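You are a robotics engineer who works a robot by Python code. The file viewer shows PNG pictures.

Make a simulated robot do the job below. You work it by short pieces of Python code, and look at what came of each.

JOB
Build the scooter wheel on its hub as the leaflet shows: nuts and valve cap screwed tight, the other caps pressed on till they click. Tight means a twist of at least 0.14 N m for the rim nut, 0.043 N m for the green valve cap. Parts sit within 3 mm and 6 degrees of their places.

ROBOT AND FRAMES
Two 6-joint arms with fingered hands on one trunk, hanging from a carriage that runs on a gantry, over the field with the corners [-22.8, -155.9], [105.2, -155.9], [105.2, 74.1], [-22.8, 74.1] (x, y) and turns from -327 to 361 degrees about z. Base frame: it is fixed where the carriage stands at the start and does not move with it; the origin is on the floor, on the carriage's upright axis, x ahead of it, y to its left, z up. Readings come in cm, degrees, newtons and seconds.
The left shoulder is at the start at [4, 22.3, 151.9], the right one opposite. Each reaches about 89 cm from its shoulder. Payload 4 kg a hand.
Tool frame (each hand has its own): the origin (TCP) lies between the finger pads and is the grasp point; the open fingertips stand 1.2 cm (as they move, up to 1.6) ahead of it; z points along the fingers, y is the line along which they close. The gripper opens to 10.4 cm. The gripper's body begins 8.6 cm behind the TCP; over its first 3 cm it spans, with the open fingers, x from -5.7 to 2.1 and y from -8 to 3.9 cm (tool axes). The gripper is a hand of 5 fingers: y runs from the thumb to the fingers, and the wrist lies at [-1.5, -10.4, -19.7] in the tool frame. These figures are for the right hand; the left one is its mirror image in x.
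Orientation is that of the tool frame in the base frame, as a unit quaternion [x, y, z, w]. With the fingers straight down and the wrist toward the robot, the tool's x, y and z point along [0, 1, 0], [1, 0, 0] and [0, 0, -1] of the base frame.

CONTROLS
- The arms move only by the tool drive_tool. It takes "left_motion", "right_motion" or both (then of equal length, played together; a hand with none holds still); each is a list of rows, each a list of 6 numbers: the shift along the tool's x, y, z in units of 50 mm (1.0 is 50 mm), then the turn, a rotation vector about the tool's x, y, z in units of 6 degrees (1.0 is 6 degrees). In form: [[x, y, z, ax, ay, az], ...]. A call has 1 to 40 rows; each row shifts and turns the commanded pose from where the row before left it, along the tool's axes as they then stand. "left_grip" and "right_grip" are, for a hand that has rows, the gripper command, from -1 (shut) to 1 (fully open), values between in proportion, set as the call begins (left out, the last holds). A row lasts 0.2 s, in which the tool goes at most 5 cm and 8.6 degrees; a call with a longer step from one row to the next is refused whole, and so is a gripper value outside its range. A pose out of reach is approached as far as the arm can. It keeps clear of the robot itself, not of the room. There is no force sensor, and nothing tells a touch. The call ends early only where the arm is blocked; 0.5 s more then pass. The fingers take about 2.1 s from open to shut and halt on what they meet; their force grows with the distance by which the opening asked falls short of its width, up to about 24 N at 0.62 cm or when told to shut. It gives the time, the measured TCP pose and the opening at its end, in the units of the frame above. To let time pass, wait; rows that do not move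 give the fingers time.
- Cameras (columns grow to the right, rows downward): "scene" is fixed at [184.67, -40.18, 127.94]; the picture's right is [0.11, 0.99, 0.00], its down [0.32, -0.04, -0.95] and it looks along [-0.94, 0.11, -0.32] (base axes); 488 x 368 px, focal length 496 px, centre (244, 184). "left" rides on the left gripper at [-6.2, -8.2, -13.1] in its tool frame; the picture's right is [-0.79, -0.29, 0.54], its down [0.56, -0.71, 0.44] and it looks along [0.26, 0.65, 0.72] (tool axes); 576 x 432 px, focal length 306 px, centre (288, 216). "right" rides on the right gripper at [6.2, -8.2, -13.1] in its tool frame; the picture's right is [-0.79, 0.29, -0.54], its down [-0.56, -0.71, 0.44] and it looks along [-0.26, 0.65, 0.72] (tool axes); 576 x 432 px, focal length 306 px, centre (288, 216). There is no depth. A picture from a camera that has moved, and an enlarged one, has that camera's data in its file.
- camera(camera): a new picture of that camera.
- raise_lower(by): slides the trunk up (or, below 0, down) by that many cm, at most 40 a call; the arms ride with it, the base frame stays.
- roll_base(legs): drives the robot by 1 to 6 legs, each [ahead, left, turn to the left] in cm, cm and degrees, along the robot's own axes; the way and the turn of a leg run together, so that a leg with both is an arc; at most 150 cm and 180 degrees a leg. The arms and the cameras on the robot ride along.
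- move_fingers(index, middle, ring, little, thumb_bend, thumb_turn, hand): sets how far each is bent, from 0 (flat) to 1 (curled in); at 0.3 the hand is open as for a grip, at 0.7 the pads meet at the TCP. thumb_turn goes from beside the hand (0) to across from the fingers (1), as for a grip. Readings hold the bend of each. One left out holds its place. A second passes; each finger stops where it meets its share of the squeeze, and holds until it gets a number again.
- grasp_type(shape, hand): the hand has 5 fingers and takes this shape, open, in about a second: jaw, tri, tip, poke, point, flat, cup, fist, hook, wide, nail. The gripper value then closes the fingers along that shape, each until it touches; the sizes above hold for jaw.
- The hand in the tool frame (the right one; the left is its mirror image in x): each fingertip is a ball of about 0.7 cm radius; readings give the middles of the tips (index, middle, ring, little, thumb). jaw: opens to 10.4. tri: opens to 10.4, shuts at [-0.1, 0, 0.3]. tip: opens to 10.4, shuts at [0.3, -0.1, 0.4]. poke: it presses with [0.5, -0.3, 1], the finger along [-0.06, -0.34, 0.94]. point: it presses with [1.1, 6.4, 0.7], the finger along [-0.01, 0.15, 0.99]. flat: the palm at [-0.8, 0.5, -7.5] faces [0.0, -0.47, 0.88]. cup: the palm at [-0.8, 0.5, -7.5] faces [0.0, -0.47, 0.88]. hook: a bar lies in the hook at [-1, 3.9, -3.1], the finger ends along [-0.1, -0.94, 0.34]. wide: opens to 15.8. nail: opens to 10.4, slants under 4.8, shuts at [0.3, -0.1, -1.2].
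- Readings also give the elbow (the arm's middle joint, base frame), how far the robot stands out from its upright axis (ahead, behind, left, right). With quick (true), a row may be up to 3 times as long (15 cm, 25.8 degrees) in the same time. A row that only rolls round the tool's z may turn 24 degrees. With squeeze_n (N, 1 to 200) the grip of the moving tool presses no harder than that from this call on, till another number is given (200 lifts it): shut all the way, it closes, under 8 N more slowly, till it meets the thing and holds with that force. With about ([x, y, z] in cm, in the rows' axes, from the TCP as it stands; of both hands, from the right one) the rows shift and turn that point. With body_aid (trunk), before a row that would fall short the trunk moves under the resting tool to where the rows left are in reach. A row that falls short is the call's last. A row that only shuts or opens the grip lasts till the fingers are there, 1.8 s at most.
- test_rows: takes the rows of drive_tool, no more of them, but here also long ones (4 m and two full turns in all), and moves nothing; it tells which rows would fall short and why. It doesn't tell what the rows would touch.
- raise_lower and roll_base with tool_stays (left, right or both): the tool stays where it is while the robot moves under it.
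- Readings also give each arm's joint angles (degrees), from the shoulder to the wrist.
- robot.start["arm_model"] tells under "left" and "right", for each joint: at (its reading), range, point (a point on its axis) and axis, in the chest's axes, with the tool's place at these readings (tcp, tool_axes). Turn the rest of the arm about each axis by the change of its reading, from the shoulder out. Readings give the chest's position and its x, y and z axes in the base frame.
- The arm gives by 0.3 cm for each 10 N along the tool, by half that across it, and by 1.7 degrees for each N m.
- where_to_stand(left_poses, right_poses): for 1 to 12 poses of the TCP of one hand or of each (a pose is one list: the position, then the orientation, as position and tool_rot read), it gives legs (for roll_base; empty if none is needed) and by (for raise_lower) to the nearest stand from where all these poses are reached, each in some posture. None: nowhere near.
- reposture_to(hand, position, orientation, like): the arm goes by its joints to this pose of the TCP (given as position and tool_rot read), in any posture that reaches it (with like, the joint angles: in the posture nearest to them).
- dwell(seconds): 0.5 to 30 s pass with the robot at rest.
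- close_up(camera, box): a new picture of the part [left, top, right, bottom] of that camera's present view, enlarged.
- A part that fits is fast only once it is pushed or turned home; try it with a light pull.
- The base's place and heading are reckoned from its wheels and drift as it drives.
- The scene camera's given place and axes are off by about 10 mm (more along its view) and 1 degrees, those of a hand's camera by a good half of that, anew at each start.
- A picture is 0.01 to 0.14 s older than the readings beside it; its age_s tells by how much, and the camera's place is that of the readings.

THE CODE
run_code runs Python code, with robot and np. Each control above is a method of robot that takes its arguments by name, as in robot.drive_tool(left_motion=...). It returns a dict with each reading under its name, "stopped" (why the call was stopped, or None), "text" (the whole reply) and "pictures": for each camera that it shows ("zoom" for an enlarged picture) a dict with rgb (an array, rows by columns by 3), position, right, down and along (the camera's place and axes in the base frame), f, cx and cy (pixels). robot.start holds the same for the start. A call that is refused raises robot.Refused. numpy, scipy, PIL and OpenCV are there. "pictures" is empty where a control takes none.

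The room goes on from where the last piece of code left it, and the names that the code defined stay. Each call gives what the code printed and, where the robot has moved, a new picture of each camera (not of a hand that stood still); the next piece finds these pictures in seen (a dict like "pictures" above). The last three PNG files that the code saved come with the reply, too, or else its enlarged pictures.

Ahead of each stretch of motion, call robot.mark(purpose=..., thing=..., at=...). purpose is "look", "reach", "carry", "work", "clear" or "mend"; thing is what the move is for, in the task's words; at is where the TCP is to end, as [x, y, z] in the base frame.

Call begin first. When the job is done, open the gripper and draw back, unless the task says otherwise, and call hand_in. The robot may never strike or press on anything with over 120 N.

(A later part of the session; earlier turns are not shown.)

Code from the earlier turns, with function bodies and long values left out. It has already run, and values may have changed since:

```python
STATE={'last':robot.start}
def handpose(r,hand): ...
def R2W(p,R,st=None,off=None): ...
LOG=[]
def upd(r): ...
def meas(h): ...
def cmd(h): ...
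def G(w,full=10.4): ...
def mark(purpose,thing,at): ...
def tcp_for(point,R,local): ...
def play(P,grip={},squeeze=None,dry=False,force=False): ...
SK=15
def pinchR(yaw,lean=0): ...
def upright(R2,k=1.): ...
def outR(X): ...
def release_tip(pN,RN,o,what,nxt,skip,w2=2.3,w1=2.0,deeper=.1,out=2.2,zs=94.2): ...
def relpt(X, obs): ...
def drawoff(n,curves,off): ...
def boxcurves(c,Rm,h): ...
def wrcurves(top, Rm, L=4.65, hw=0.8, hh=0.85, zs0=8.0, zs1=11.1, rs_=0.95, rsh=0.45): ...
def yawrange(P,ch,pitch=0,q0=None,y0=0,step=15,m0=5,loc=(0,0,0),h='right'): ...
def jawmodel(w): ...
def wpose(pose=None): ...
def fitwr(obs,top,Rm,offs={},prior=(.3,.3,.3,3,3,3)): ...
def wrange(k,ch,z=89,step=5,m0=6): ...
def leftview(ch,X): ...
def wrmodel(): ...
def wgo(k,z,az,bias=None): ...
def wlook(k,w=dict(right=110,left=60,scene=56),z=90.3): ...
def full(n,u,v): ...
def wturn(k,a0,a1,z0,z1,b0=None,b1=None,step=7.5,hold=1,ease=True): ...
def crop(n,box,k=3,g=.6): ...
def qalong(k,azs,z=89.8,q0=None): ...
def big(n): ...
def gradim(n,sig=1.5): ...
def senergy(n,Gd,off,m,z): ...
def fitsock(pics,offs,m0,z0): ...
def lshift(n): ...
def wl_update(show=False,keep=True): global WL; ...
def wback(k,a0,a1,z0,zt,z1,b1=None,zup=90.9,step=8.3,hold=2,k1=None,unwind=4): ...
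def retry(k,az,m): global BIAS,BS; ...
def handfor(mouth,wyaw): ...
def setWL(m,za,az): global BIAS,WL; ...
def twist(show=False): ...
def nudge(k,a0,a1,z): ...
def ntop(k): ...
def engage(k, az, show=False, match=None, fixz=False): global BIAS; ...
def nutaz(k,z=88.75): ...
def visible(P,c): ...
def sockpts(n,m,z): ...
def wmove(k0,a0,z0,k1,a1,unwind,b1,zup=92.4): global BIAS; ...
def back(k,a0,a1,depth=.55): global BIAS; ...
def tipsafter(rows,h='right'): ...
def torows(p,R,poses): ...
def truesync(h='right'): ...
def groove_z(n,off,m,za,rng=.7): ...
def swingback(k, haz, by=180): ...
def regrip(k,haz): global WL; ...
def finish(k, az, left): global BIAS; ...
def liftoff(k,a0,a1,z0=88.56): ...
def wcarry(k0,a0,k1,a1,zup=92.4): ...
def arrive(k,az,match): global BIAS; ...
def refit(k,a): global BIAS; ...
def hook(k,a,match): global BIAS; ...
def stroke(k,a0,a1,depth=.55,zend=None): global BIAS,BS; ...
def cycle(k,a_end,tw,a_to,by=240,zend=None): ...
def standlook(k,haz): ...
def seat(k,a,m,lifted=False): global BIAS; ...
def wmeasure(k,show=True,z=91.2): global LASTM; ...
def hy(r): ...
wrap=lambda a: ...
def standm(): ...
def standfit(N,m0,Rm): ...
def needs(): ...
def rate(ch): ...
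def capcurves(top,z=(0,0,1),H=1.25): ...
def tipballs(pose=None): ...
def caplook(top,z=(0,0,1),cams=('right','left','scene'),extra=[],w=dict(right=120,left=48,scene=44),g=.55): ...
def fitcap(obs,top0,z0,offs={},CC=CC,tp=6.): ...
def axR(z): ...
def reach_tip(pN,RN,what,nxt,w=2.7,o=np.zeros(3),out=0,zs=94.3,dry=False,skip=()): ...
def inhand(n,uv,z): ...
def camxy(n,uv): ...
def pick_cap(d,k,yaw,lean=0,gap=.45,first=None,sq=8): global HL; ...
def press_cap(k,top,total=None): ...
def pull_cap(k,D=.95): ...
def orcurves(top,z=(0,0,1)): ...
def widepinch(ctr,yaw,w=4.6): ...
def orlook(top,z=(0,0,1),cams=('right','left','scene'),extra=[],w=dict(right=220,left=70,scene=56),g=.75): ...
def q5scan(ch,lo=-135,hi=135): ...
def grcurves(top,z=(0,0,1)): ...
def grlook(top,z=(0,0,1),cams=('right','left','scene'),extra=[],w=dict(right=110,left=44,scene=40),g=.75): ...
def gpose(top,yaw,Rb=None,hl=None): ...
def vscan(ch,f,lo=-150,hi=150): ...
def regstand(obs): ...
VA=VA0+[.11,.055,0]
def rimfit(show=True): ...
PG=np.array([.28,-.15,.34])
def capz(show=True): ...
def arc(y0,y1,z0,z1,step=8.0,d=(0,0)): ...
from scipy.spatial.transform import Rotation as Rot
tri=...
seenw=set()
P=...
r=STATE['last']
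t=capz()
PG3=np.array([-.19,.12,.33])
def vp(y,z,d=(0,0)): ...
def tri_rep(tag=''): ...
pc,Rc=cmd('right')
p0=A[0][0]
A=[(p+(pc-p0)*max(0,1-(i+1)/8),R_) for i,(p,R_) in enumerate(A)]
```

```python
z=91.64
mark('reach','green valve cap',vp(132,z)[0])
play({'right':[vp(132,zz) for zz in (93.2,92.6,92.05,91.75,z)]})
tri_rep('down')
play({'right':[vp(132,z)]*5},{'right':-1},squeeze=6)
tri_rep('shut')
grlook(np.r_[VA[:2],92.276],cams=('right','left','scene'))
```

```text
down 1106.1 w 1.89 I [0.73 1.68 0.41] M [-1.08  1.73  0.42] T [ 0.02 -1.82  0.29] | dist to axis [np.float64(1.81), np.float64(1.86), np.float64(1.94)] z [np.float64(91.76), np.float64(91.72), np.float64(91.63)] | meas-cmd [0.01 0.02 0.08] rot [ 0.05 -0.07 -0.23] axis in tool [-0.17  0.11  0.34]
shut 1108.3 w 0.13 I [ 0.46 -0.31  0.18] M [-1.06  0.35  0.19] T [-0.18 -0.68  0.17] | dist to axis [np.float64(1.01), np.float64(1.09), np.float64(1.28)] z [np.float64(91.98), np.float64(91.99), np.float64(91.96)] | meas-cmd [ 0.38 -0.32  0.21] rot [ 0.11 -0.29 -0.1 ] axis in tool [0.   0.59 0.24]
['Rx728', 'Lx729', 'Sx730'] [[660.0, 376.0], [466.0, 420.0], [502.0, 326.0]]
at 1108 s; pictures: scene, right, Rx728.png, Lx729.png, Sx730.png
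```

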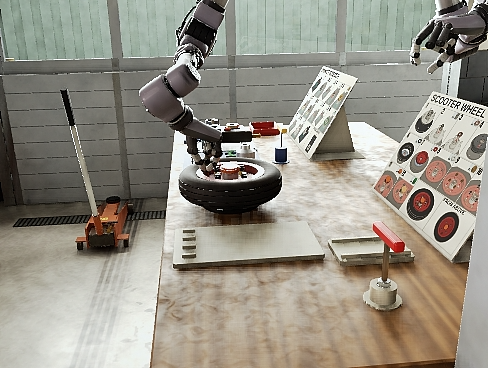

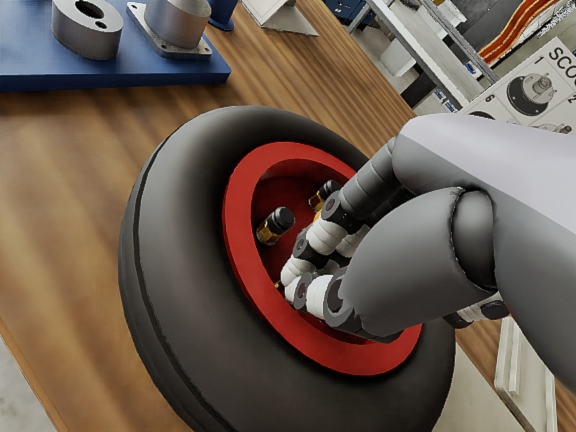

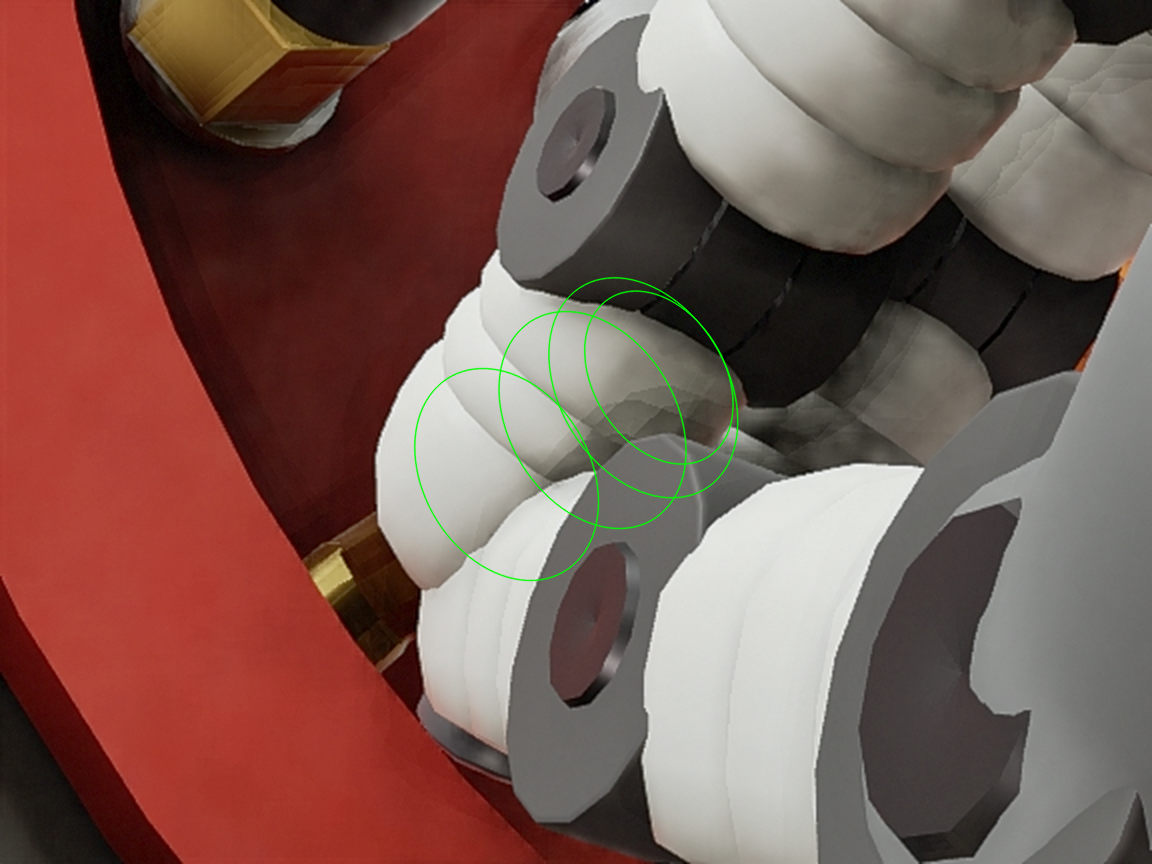

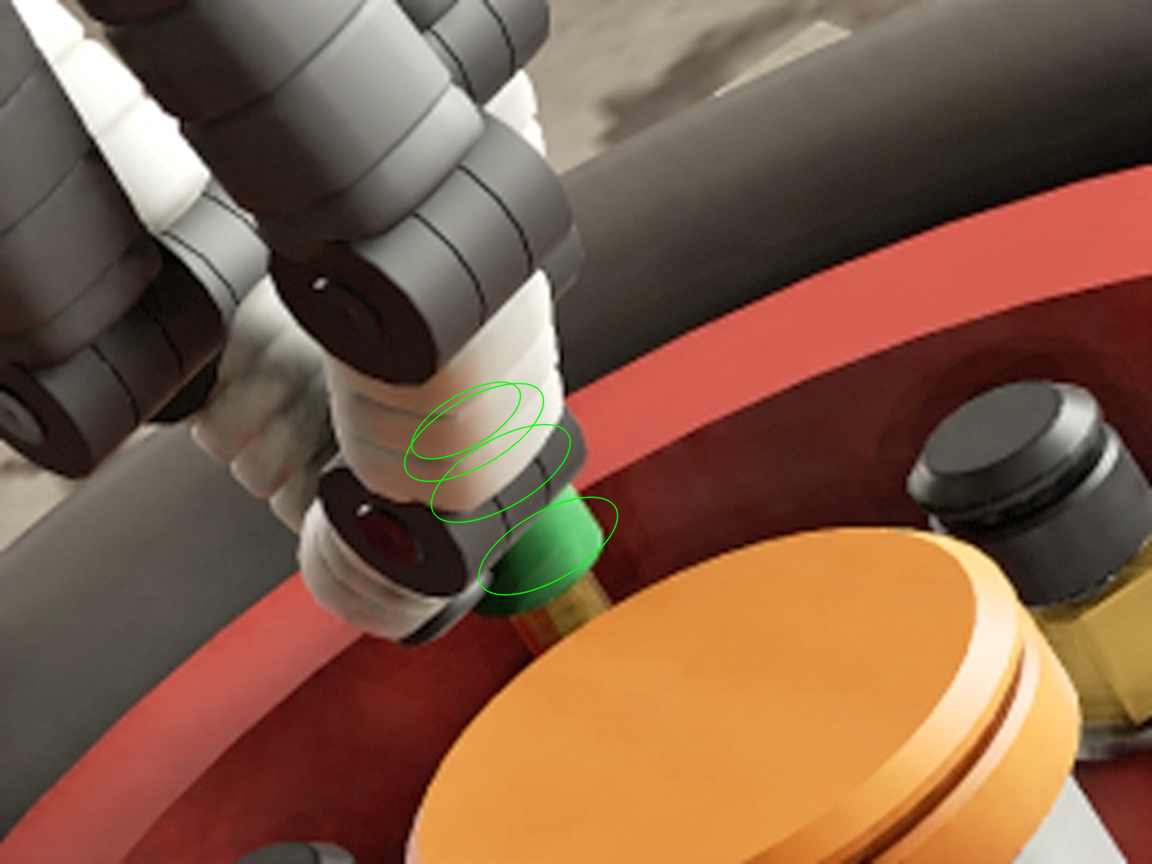

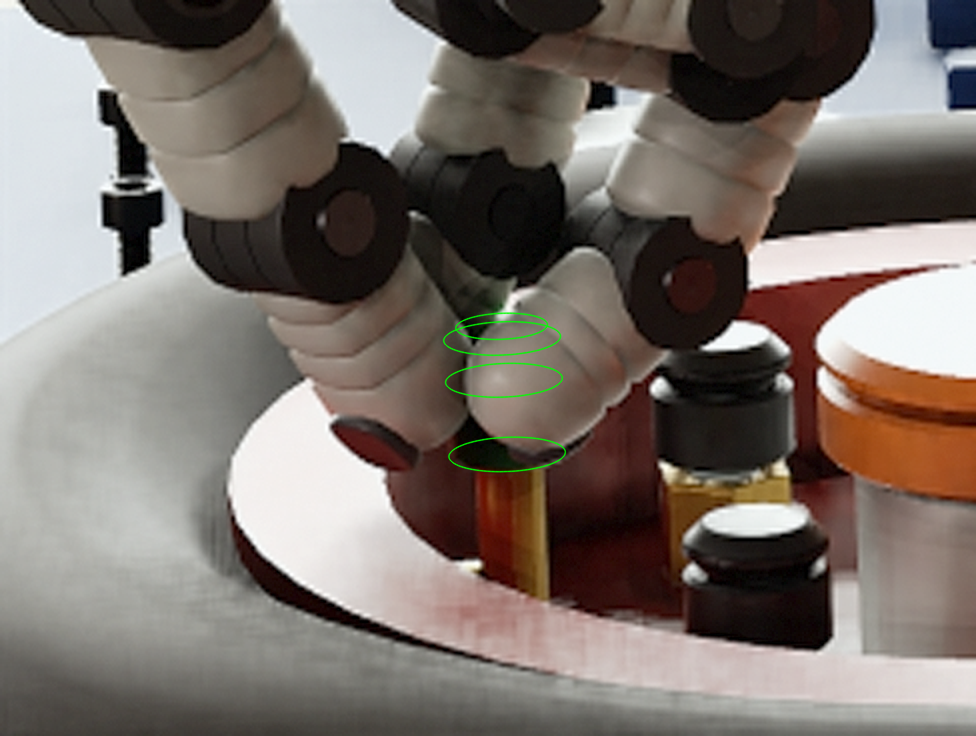

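```python
pc,Rc=cmd('right')
P=[(pc+np.array(d),Rc) for d in [(0.25,-.22,.15),(0.42,-.42,.4),(0.48,-.52,.9),(0.4,-.45,1.5),(0.2,-.2,1.85),(0,0,1.9)]]
mark('mend','green valve cap',P[-1][0])
play({'right':P})
tri_rep('up')
t=capz(); grlook(np.r_[VA[:2],t],cams=('left',)); rimfit()
```

```text
up 1109.9 w 0.0 I [0.61 0.07 0.23] M [-1.06  0.39  0.27] T [-0.11 -0.52  0.11] | dist to axis [np.float64(0.74), np.float64(0.98), np.float64(0.61)] z [np.float64(93.77), np.float64(93.73), np.float64(93.84)] | meas-cmd [0.03 0.07 0.12] rot [ 0.17 -0.04 -0.09] axis in tool [-0.13  0.08  0.21]
Sx731 edge row 445.4 cap bottom 90.914 top 92.294
['Lx732'] [[469.0, 413.0]]
Lx733 Sx734 [{'A': [428.0, 611.0], 'B': [788.0, 393.0], 'C': [641.0, 255.0], 'D': [317.0, 457.0]}, {'A': [682.0, 394.0], 'B': [644.0, 294.0], 'C': [305.0, 310.0], 'D': [325.0, 412.0]}]
at 1110 s; pictures: scene, right, Lx732.png, Lx733.png, Sx734.png
```

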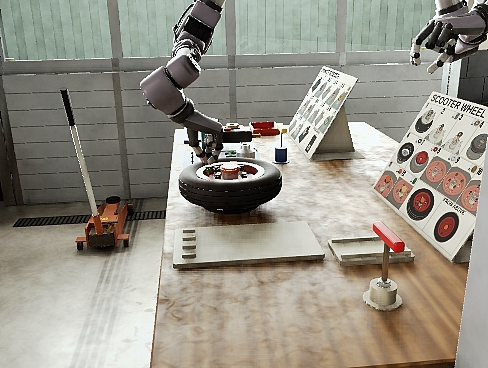

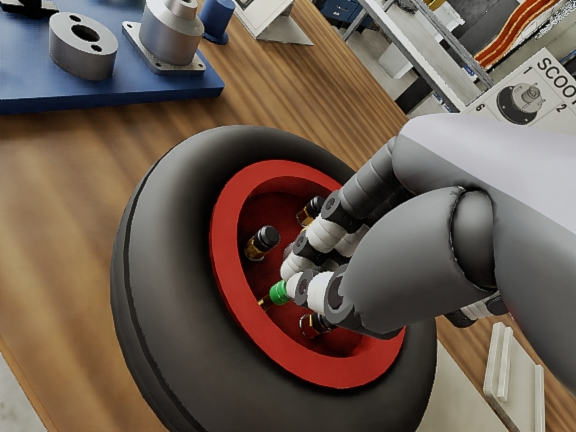

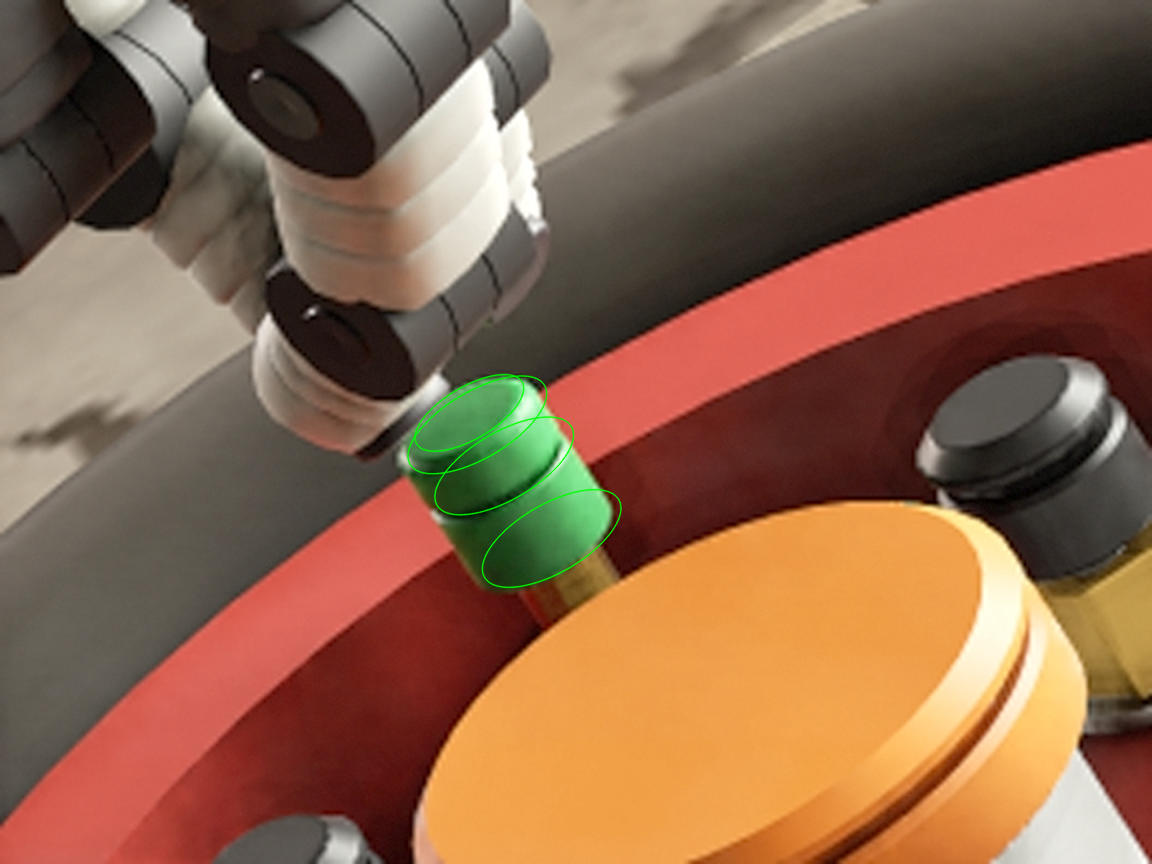

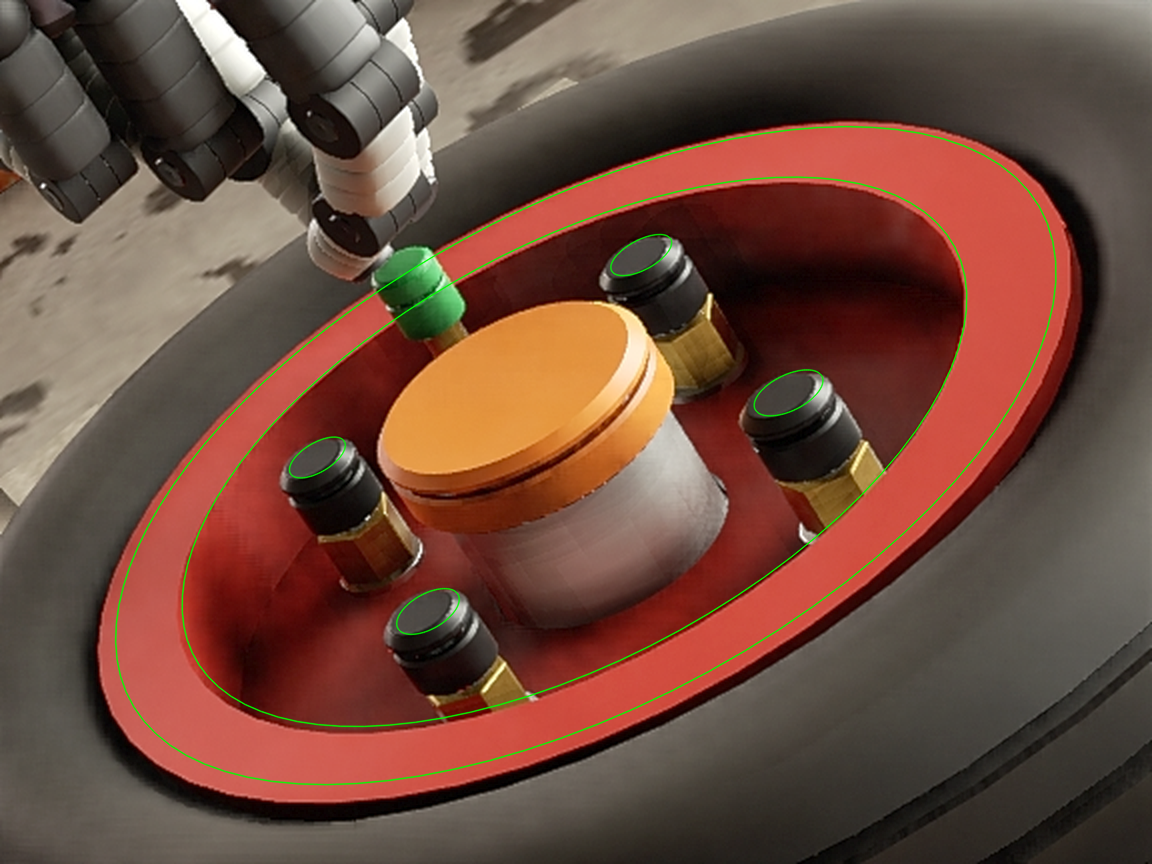

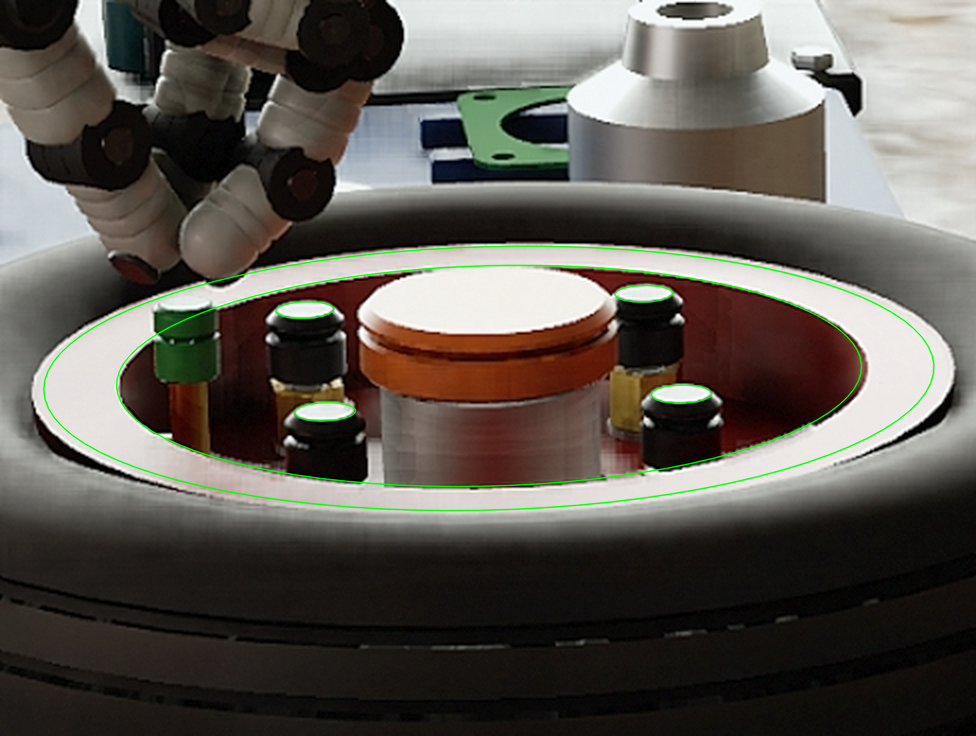

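```python
z=91.55
mark('mend','green valve cap',vp(132,z)[0])
play({'right':[vp(132,93.55)]*2},{'right':G(2.0)},squeeze=200)
tri_rep('open')
play({'right':[vp(132,zz) for zz in (93.1,92.5,91.95,91.65,z)]})
tri_rep('down')
play({'right':[vp(132,z)]*5},{'right':G(.45)},squeeze=7)
tri_rep('shut')
grlook(np.r_[VA[:2],92.29],cams=('right','scene'))
```

```text
open 1111.1 w 1.89 I [0.65 1.68 0.36] M [-1.03  1.67  0.39] T [-0.03 -1.82  0.33] | dist to axis [np.float64(1.79), np.float64(1.83), np.float64(1.89)] z [np.float64(93.72), np.float64(93.67), np.float64(93.5)] | meas-cmd [0.03 0.07 0.08] rot [ 0.17 -0.04 -0.09] axis in tool [-0.13  0.07  0.33]
down 1112.5 w 1.91 I [0.65 1.68 0.36] M [-1.03  1.67  0.39] T [-0.03 -1.82  0.33] | dist to axis [np.float64(1.64), np.float64(1.67), np.float64(2.07)] z [np.float64(91.84), np.float64(91.78), np.float64(91.62)] | meas-cmd [ 0.09 -0.1   0.2 ] rot [ 0.03  0.04 -0.09] axis in tool [-0.16  0.25  0.34]
shut 1114.4 w 0.34 I [0.59 0.28 0.23] M [-1.    0.74  0.29] T [-0.06 -0.47  0.13] | dist to axis [np.float64(0.89), np.float64(0.81), np.float64(1.18)] z [np.float64(92.23), np.float64(92.17), np.float64(92.27)] | meas-cmd [ 0.26 -0.51  0.56] rot [-0.25 -0.26 -0.11] axis in tool [-0.19  0.7   0.25]
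['Rx735', 'Sx736'] [[648.0, 372.0], [502.0, 325.0]]
at 1114 s; pictures: scene, right, Rx735.png, Sx736.png
```

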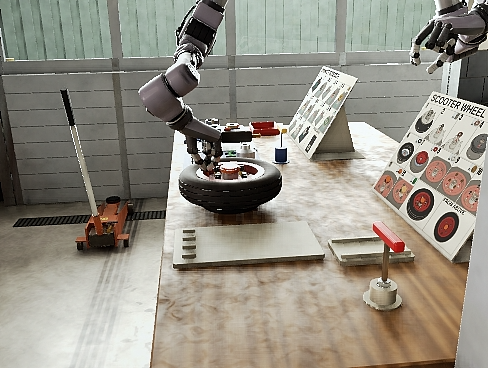

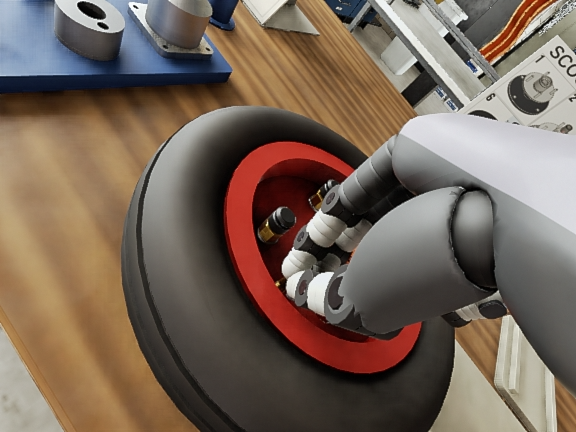

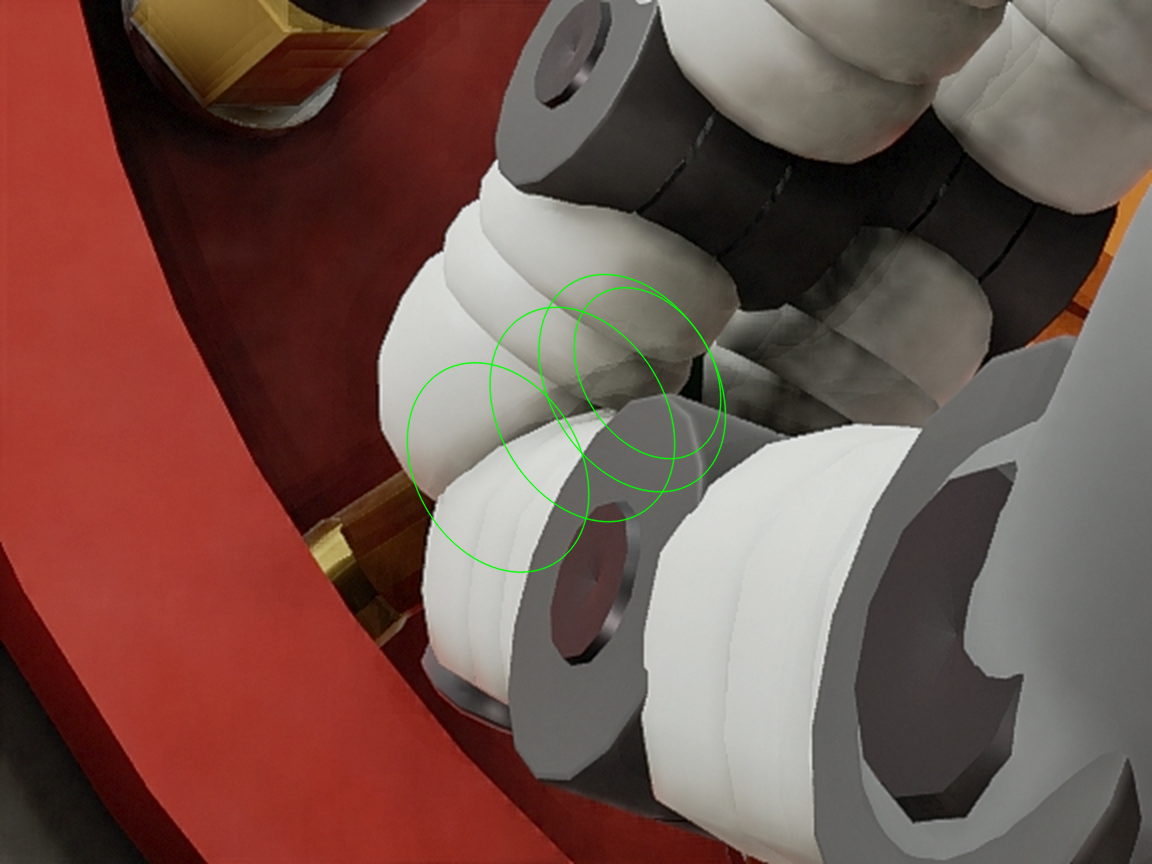

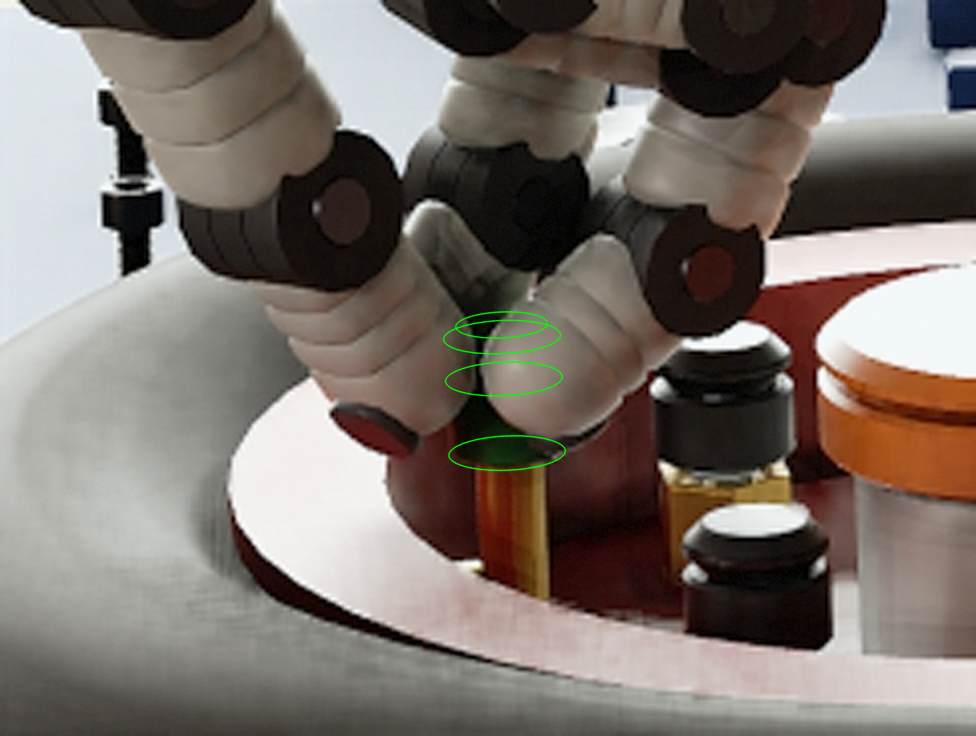

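```python
print(STATE['last']['right_bend'])
rows=[]
for i,L in enumerate(LOG):
    if 'right_bend' not in L or 'right_fingertips' not in L: continue
    b=L['right_bend']; T=L['right_fingertips']
    if b[0]>.57 and b[4]>.55 and b[5]>.95: rows.append((i,L['clock'],L['right_shape'],L['right_grip_width'],tuple(b[:2]+b[4:5]),tuple(T[0]),tuple(T[1]) if b[1]<.8 else None,tuple(T[4])))
last=None
for r_ in rows:
    k=r_[4:]
    if k!=last: print(r_, 'd=%.2f'%np.linalg.norm(np.array(r_[5])-np.array(r_[7])))
    last=k
print(len(rows))
```

```text
, (-0.16, -1.71, 0.31)) d=2.79
(324, 808.2, 'jaw', 0.69, (0.67, 0.68, 0.63), (0.55, 0.99, 0.29), (-1.0, 0.83, 0.39), (0.01, -1.78, 0.36)) d=2.82
(328, 810.7, 'jaw', 0.68, (0.67, 0.69, 0.63), (0.55, 0.99, 0.29), (-1.0, 0.83, 0.39), (0.01, -1.78, 0.36)) d=2.82
(329, 812.2, 'jaw', 0.67, (0.67, 0.68, 0.63), (0.55, 0.99, 0.29), (-1.0, 0.83, 0.39), (0.01, -1.78, 0.36)) d=2.82
(331, 820.4, 'jaw', 0.62, (0.67, 0.68, 0.63), (0.61, 1.01, 0.48), (-1.0, 0.83, 0.39), (0.01, -1.78, 0.36)) d=2.86
(332, 827.7, 'jaw', 0.62, (0.68, 0.69, 0.63), (0.58, 1.05, 0.36), (-1.0, 0.83, 0.39), (0.03, -1.78, 0.35)) d=2.88
(335, 837.0, 'jaw', 0.62, (0.67, 0.68, 0.63), (0.58, 1.05, 0.36), (-1.0, 0.83, 0.39), (-0.02, -1.76, 0.31)) d=2.87
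(338, 846.1, 'jaw', 0.67, (0.67, 0.69, 0.63), (0.58, 1.05, 0.36), (-1.0, 0.83, 0.39), (-0.02, -1.76, 0.31)) d=2.87
(342, 862.8, 'jaw', 0.68, (0.68, 0.69, 0.63), (0.58, 1.05, 0.36), (-1.0, 0.83, 0.39), (0.1, -1.69, 0.29)) d=2.78
(343, 863.6, 'jaw', 0.68, (0.68, 0.69, 0.63), (0.58, 1.05, 0.36), (-1.0, 0.83, 0.39), (-0.01, -1.69, 0.23)) d=2.81
(345, 872.3, 'jaw', 0.57, (0.67, 0.68, 0.63), (0.59, 1.02, 0.48), (-1.0, 0.83, 0.39), (-0.01, -1.69, 0.23)) d=2.79
(349, 888.6, 'jaw', 0.63, (0.68, 0.69, 0.63), (0.58, 0.96, 0.35), (-1.0, 0.83, 0.39), (-0.01, -1.69, 0.23)) d=2.72
(353, 900.8, 'jaw', 0.99, (0.65, 0.66, 0.65), (0.68, 1.41, 0.41), (-1.0, 1.24, 0.42), (-0.08, -1.45, 0.24)) d=2.96
(354, 906.2, 'jaw', 0.98, (0.65, 0.66, 0.65), (0.69, 1.23, 0.39), (-1.0, 1.24, 0.42), (-0.08, -1.45, 0.24)) d=2.79
(355, 913.8, 'jaw', 0.95, (0.65, 0.66, 0.65), (0.71, 1.37, 0.4), (-1.0, 1.24, 0.42), (-0.08, -1.45, 0.24)) d=2.93
(356, 914.6, 'jaw', 0.95, (0.65, 0.66, 0.65), (0.68, 1.3, 0.41), (-1.0, 1.24, 0.42), (-0.08, -1.45, 0.24)) d=2.86
(357, 915.9, 'jaw', 0.96, (0.65, 0.66, 0.65), (0.68, 1.3, 0.41), (-1.02, 1.25, 0.41), (-0.08, -1.45, 0.24)) d=2.86
(358, 916.7, 'jaw', 0.96, (0.65, 0.66, 0.65), (0.76, 1.45, 0.43), (-0.99, 1.31, 0.45), (-0.08, -1.45, 0.24)) d=3.03
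(359, 919.9, 'jaw', 0.95, (0.65, 0.66, 0.65), (0.74, 1.32, 0.34), (-0.99, 1.31, 0.45), (-0.08, -1.45, 0.24)) d=2.89
(360, 921.1, 'jaw', 0.91, (0.66, 0.66, 0.65), (0.74, 1.32, 0.34), (-0.99, 1.31, 0.45), (-0.12, -1.41, 0.35)) d=2.86
(361, 922.1, 'jaw', 0.96, (0.67, 0.66, 0.65), (0.65, 1.27, 0.45), (-0.99, 1.31, 0.45), (-0.25, -1.48, 0.36)) d=2.89
(362, 923.3, 'jaw', 0.94, (0.68, 0.66, 0.65), (0.6, 1.15, 0.32), (-0.99, 1.31, 0.45), (-0.29, -1.56, 0.31)) d=2.85
(363, 924.2, 'jaw', 0.94, (0.69, 0.66, 0.65), (0.57, 1.0, 0.3), (-0.99, 1.31, 0.45), (-0.14, -1.57, 0.31)) d=2.67
(364, 925.1, 'jaw', 0.94, (0.69, 0.65, 0.65), (0.57, 1.0, 0.3), (-0.99, 1.31, 0.45), (-0.14, -1.57, 0.31)) d=2.67
(365, 925.7, 'jaw', 0.97, (0.7, 0.65, 0.65), (0.57, 1.0, 0.3), (-0.99, 1.31, 0.45), (-0.14, -1.57, 0.31)) d=2.67
(366, 927.0, 'jaw', 1.01, (0.65, 0.67, 0.66), (0.71, 1.34, 0.42), (-1.03, 1.29, 0.36), (0.42, -1.41, 0.3)) d=2.77
(367, 929.1, 'jaw', 1.0, (0.65, 0.66, 0.66), (0.71, 1.34, 0.42), (-1.03, 1.29, 0.36), (0.08, -1.31, 0.33)) d=2.73
(368, 930.6, 'jaw', 1.01, (0.65, 0.65, 0.66), (0.71, 1.34, 0.42), (-0.96, 1.34, 0.41), (-0.08, -1.36, 0.28)) d=2.82
(373, 941.0, 'jaw', 1.07, (0.66, 0.65, 0.66), (0.71, 1.34, 0.42), (-0.96, 1.34, 0.41), (-0.06, -1.43, 0.33)) d=2.88
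(379, 953.6, 'tip', 2.91, (0.6, 0.93, 0.59), (0.71, 1.99, 0.5), None, (-0.01, -2.2, 0.33)) d=4.25
(381, 956.2, 'tip', 1.11, (0.7, 0.99, 0.64), (0.56, 0.81, 0.36), None, (-0.15, -1.53, 0.29)) d=2.45
(382, 960.0, 'tip', 1.04, (0.69, 1.0, 0.65), (0.62, 0.9, 0.39), None, (0.08, -1.56, 0.28)) d=2.52
(383, 961.0, 'tip', 1.04, (0.69, 1.0, 0.65), (0.62, 0.9, 0.39), None, (-0.06, -1.47, 0.25)) d=2.47
(384, 962.8, 'tip', 0.68, (0.7, 1.0, 0.65), (0.6, 0.8, 0.42), None, (-0.22, -1.22, 0.15)) d=2.20
(385, 963.7, 'tip', 0.68, (0.7, 1.0, 0.65), (0.55, 0.7, 0.38), None, (-0.06, -1.35, 0.34)) d=2.14
(386, 965.4, 'tip', 0.8, (0.67, 0.97, 0.65), (0.57, 1.03, 0.53), None, (0.11, -1.63, 0.27)) d=2.71
(387, 966.3, 'tip', 0.9, (0.69, 0.97, 0.65), (0.64, 0.73, 0.4), None, (0.13, -1.49, 0.3)) d=2.28
(388, 969.5, 'tip', 2.82, (0.6, 0.93, 0.59), (0.7, 2.05, 0.41), None, (-0.06, -2.2, 0.27)) d=4.32
(390, 972.4, 'tip', 1.24, (0.69, 1.0, 0.65), (0.58, 0.96, 0.38), None, (-0.14, -1.39, 0.19)) d=2.47
(391, 975.4, 'tip', 1.19, (0.68, 1.0, 0.65), (0.58, 0.96, 0.38), None, (0.03, -1.39, 0.24)) d=2.42
(393, 978.5, 'tip', 1.06, (0.69, 1.0, 0.65), (0.57, 0.93, 0.28), None, (-0.13, -1.24, 0.21)) d=2.28
(394, 980.6, 'tip', 1.18, (0.67, 0.97, 0.65), (0.6, 1.11, 0.38), None, (0.04, -1.48, 0.26)) d=2.65
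(395, 985.5, 'tip', 2.62, (0.6, 0.93, 0.59), (0.68, 2.0, 0.39), None, (0.0, -2.06, 0.32)) d=4.12
(397, 988.1, 'tip', 0.77, (0.7, 0.99, 0.65), (0.58, 0.81, 0.38), None, (-0.07, -1.54, 0.3)) d=2.44
(398, 991.1, 'tip', 0.71, (0.69, 1.0, 0.66), (0.58, 0.81, 0.38), None, (-0.05, -1.53, 0.25)) d=2.43
(400, 994.7, 'tip', 0.55, (0.7, 1.0, 0.65), (0.57, 0.64, 0.4), None, (-0.05, -1.39, 0.27)) d=2.13
(401, 996.7, 'tip', 0.65, (0.67, 0.97, 0.67), (0.6, 0.92, 0.47), None, (0.03, -1.61, 0.42)) d=2.59
(402, 1000.1, 'tip', 2.63, (0.6, 0.93, 0.6), (0.7, 1.91, 0.41), None, (0.04, -2.06, 0.27)) d=4.03
(403, 1000.7, 'tip', 2.74, (0.6, 0.93, 0.59), (0.7, 1.91, 0.41), None, (0.07, -1.96, 0.25)) d=3.92
(404, 1003.0, 'tip', 1.07, (0.69, 1.0, 0.64), (0.67, 0.91, 0.4), None, (0.04, -1.49, 0.26)) d=2.49
(405, 1005.6, 'tip', 1.15, (0.68, 0.98, 0.64), (0.61, 0.95, 0.39), None, (0.2, -1.5, 0.3)) d=2.49
(407, 1008.7, 'tip', 0.95, (0.7, 1.0, 0.65), (0.57, 0.81, 0.37), None, (0.01, -1.43, 0.32)) d=2.31
(408, 1010.7, 'tip', 0.96, (0.68, 0.97, 0.65), (0.63, 0.99, 0.39), None, (0.16, -1.53, 0.3)) d=2.57
(414, 1023.7, 'tip', 3.7, (0.58, 1.0, 0.57), (0.78, 2.21, 0.33), None, (-0.1, -3.26, 0.31)) d=5.54
(417, 1029.2, 'tip', 3.44, (0.58, 1.0, 0.57), (0.85, 2.32, 0.39), None, (-0.19, -3.22, 0.3)) d=5.64
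(421, 1040.5, 'tip', 2.33, (0.61, 0.93, 0.6), (0.67, 1.76, 0.39), None, (-0.02, -1.96, 0.36)) d=3.78
(422, 1041.4, 'tip', 2.23, (0.61, 0.93, 0.61), (0.67, 1.76, 0.39), None, (-0.02, -1.96, 0.36)) d=3.78
(423, 1044.1, 'tip', 0.51, (0.69, 1.0, 0.67), (0.55, 0.81, 0.44), None, (-0.14, -1.18, 0.29)) d=2.11
(426, 1054.8, 'tip', 0.4, (0.67, 1.0, 0.67), (0.63, 0.9, 0.56), None, (0.0, -1.06, 0.25)) d=2.08
(427, 1055.7, 'tip', 0.41, (0.69, 1.0, 0.67), (0.58, 0.75, 0.43), None, (0.06, -1.04, 0.19)) d=1.88
(428, 1057.0, 'tip', 0.59, (0.71, 1.0, 0.67), (0.68, 0.59, 0.33), None, (-0.1, -0.92, 0.18)) d=1.71
(429, 1058.3, 'tip', 0.42, (0.71, 0.96, 0.67), (0.58, 0.5, 0.4), None, (0.06, -1.01, 0.24)) d=1.61
(430, 1059.6, 'tip', 2.21, (0.62, 0.93, 0.61), (0.67, 1.69, 0.37), None, (-0.08, -1.91, 0.3)) d=3.68
(431, 1061.7, 'tip', 2.42, (0.62, 0.93, 0.61), (0.69, 1.72, 0.4), None, (-0.08, -1.91, 0.3)) d=3.71
(433, 1064.4, 'tip', 1.06, (0.69, 0.97, 0.65), (0.62, 0.89, 0.42), None, (0.02, -1.3, 0.28)) d=2.28
(434, 1067.7, 'tip', 0.85, (0.68, 0.97, 0.66), (0.62, 0.89, 0.42), None, (0.02, -1.3, 0.28)) d=2.28
(435, 1072.6, 'tip', 0.89, (0.69, 0.97, 0.65), (0.62, 0.89, 0.42), None, (0.02, -1.3, 0.28)) d=2.28
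(436, 1074.4, 'tip', 2.22, (0.62, 0.93, 0.61), (0.72, 1.84, 0.38), None, (-0.01, -1.87, 0.29)) d=3.78
(438, 1084.2, 'tip', 0.02, (0.72, 0.93, 0.67), (0.48, -0.08, 0.28), None, (-0.04, -1.14, 0.3)) d=1.18
(439, 1091.5, 'tip', 0.0, (0.74, 0.94, 0.7), (0.51, -1.04, -0.17), None, (-0.42, 0.28, 0.07)) d=1.63
(440, 1093.3, 'tip', 0.0, (0.73, 0.93, 0.7), (0.5, -0.67, 0.03), None, (-0.24, 0.39, 0.02)) d=1.29
(442, 1104.8, 'tri', 1.89, (0.62, 0.62, 0.62), (0.73, 1.68, 0.41), (-1.08, 1.73, 0.42), (0.02, -1.82, 0.29)) d=3.57
(444, 1108.3, 'tri', 0.13, (0.73, 0.71, 0.68), (0.46, -0.31, 0.18), (-1.06, 0.35, 0.19), (-0.18, -0.68, 0.17)) d=0.74
(445, 1109.9, 'tri', 0.0, (0.71, 0.71, 0.72), (0.61, 0.07, 0.23), (-1.06, 0.39, 0.27), (-0.11, -0.52, 0.11)) d=0.94
(446, 1111.1, 'tri', 1.89, (0.62, 0.62, 0.63), (0.65, 1.68, 0.36), (-1.03, 1.67, 0.39), (-0.03, -1.82, 0.33)) d=3.57
(448, 1114.4, 'tri', 0.34, (0.72, 0.7, 0.73), (0.59, 0.28, 0.23), (-1.0, 0.74, 0.29), (-0.06, -0.47, 0.13)) d=1.00
298
at 1114 s; pictures: none, as the robot has not moved
```

```python
pc,Rc=cmd('right')
P=[(pc+np.array(d),Rc) for d in [(0.15,-.3,.35),(0.27,-.52,.7),(0.27,-.52,1.2),(0.15,-.3,1.65),(0,0,1.8)]]
z=91.74
mark('mend','green valve cap',vp(132,z)[0])
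play({'right':P})
play({'right':[vp(132,93.35)]*2},{'right':G(1.8)},squeeze=200)
tri_rep('open')
play({'right':[vp(132,zz) for zz in (92.95,92.45,92.05,91.82,z)]})
tri_rep('down'); print(STATE['last']['right_bend'])
t=capz(False)
grlook(np.r_[VA[:2],92.29],cams=('right','scene'))
```

```text
open 1116.8 w 1.66 I [0.71 1.62 0.37] M [-0.99  1.65  0.31] T [-0.03 -1.65  0.33] | dist to axis [np.float64(1.7), np.float64(1.73), np.float64(1.79)] z [np.float64(93.51), np.float64(93.54), np.float64(93.31)] | meas-cmd [0.06 0.01 0.08] rot [ 0.17 -0.04 -0.2 ] axis in tool [-0.13  0.14  0.31]
down 1118.2 w 1.66 I [0.71 1.62 0.37] M [-0.99  1.65  0.31] T [-0.03 -1.65  0.33] | dist to axis [np.float64(1.82), np.float64(1.77), np.float64(1.71)] z [np.float64(91.81), np.float64(91.84), np.float64(91.61)] | meas-cmd [-0.05  0.05 -0.01] rot [ 0.17 -0.04 -0.2 ] axis in tool [-0.21  0.06  0.3 ]
[0.63, 0.63, 0.95, 0.96, 0.64, 1.0]
Sx737 edge row 441.1 cap bottom 90.96 top 92.34
['Rx738', 'Sx739'] [[668.0, 386.0], [502.0, 325.0]]
at 1118 s; pictures: scene, right, Rx738.png, Sx739.png
```

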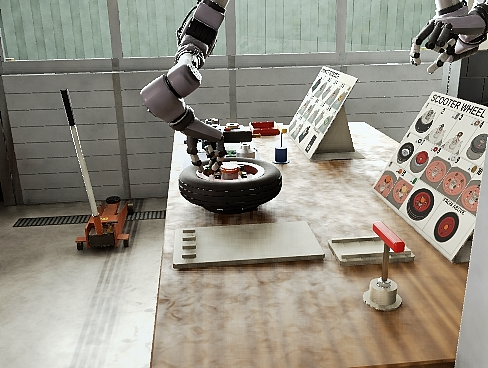

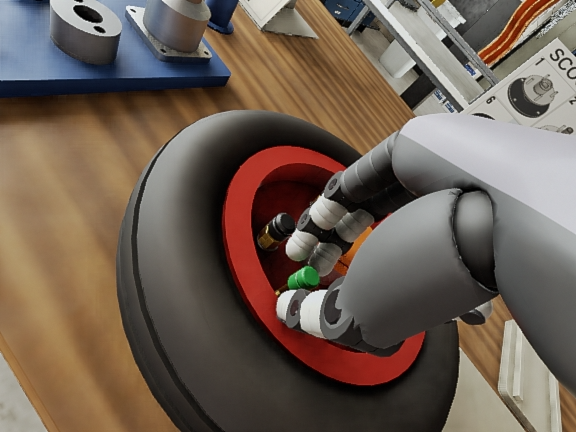

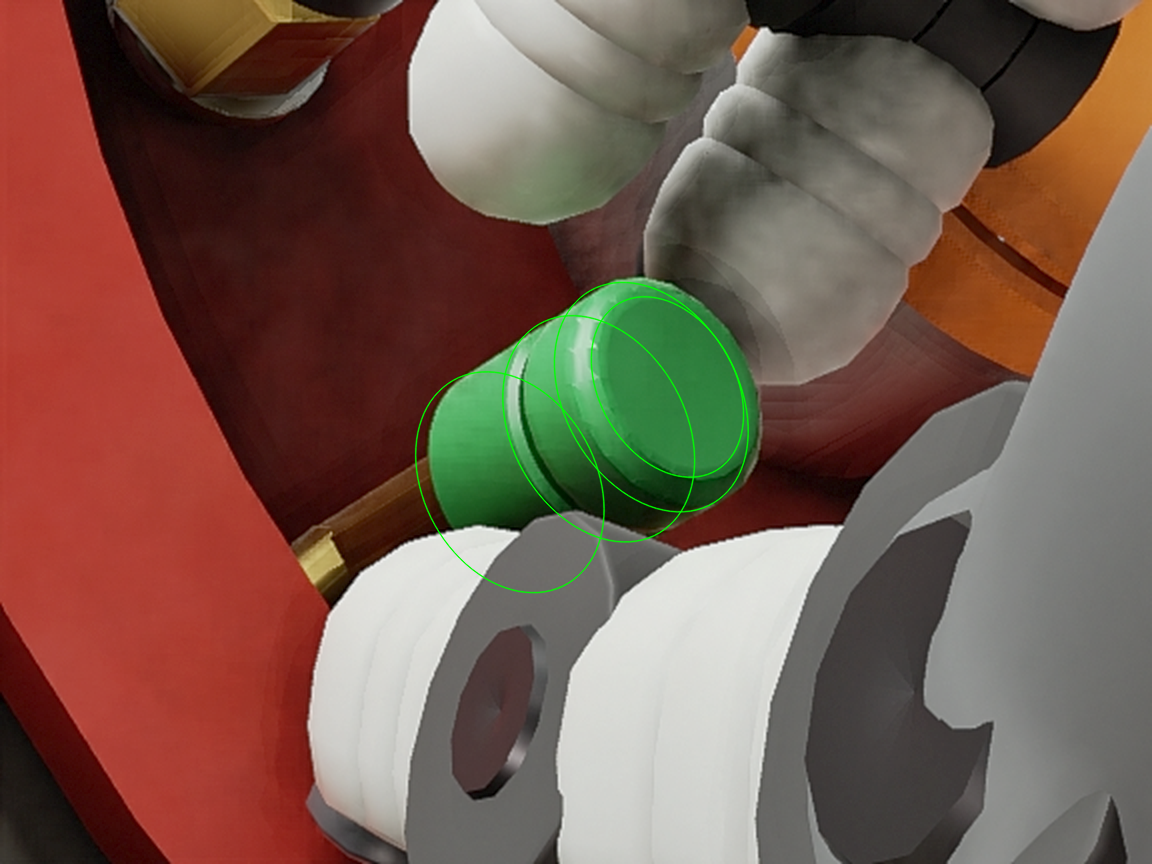

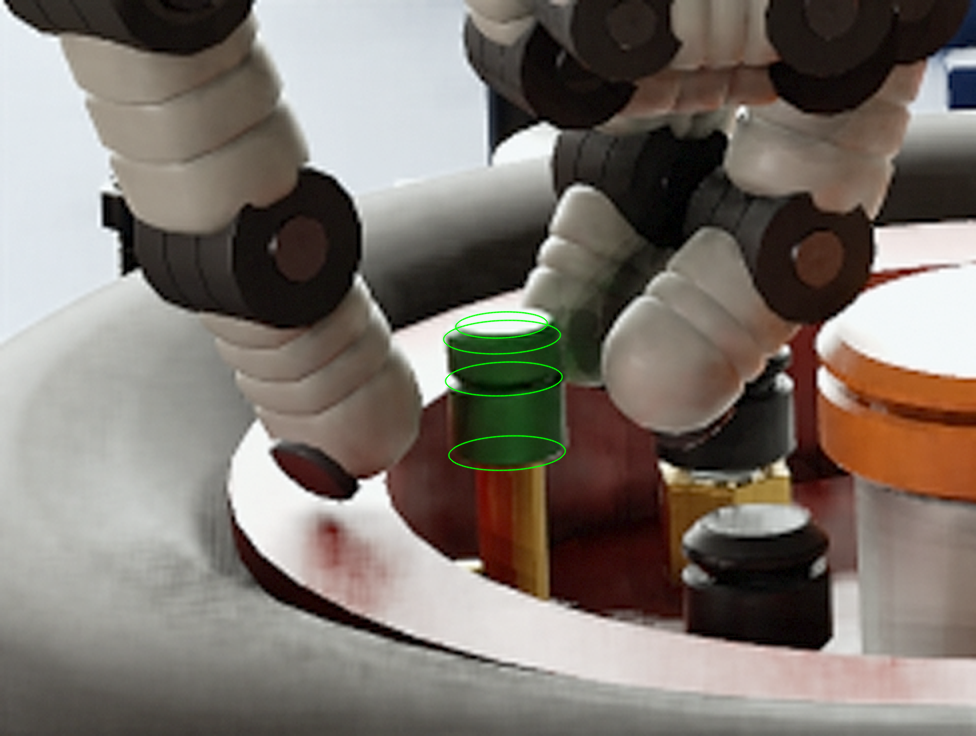

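```python
mark('reach','green valve cap',vp(132,z)[0])
upd(robot.move_fingers(index=.675,middle=.675,thumb_bend=.672,hand='right'))
tri_rep('closed'); print(STATE['last']['right_bend'])
grlook(np.r_[VA[:2],92.34],cams=('right','scene'))
```

```text
closed 1119.0 w 0.92 I [0.6  1.1  0.37] M [-1.04  1.09  0.4 ] T [ 0.07 -1.22  0.26] | dist to axis [np.float64(1.31), np.float64(1.33), np.float64(1.31)] z [np.float64(91.77), np.float64(91.71), np.float64(91.71)] | meas-cmd [-0.04  0.05 -0.01] rot [ 0.17 -0.04 -0.2 ] axis in tool [-0.2   0.06  0.32]
[0.67, 0.66, 0.95, 0.96, 0.67, 1.0]
['Rx740', 'Sx741'] [[663.0, 391.0], [501.0, 320.0]]
at 1119 s; pictures: scene, right, Rx740.png, Sx741.png
```

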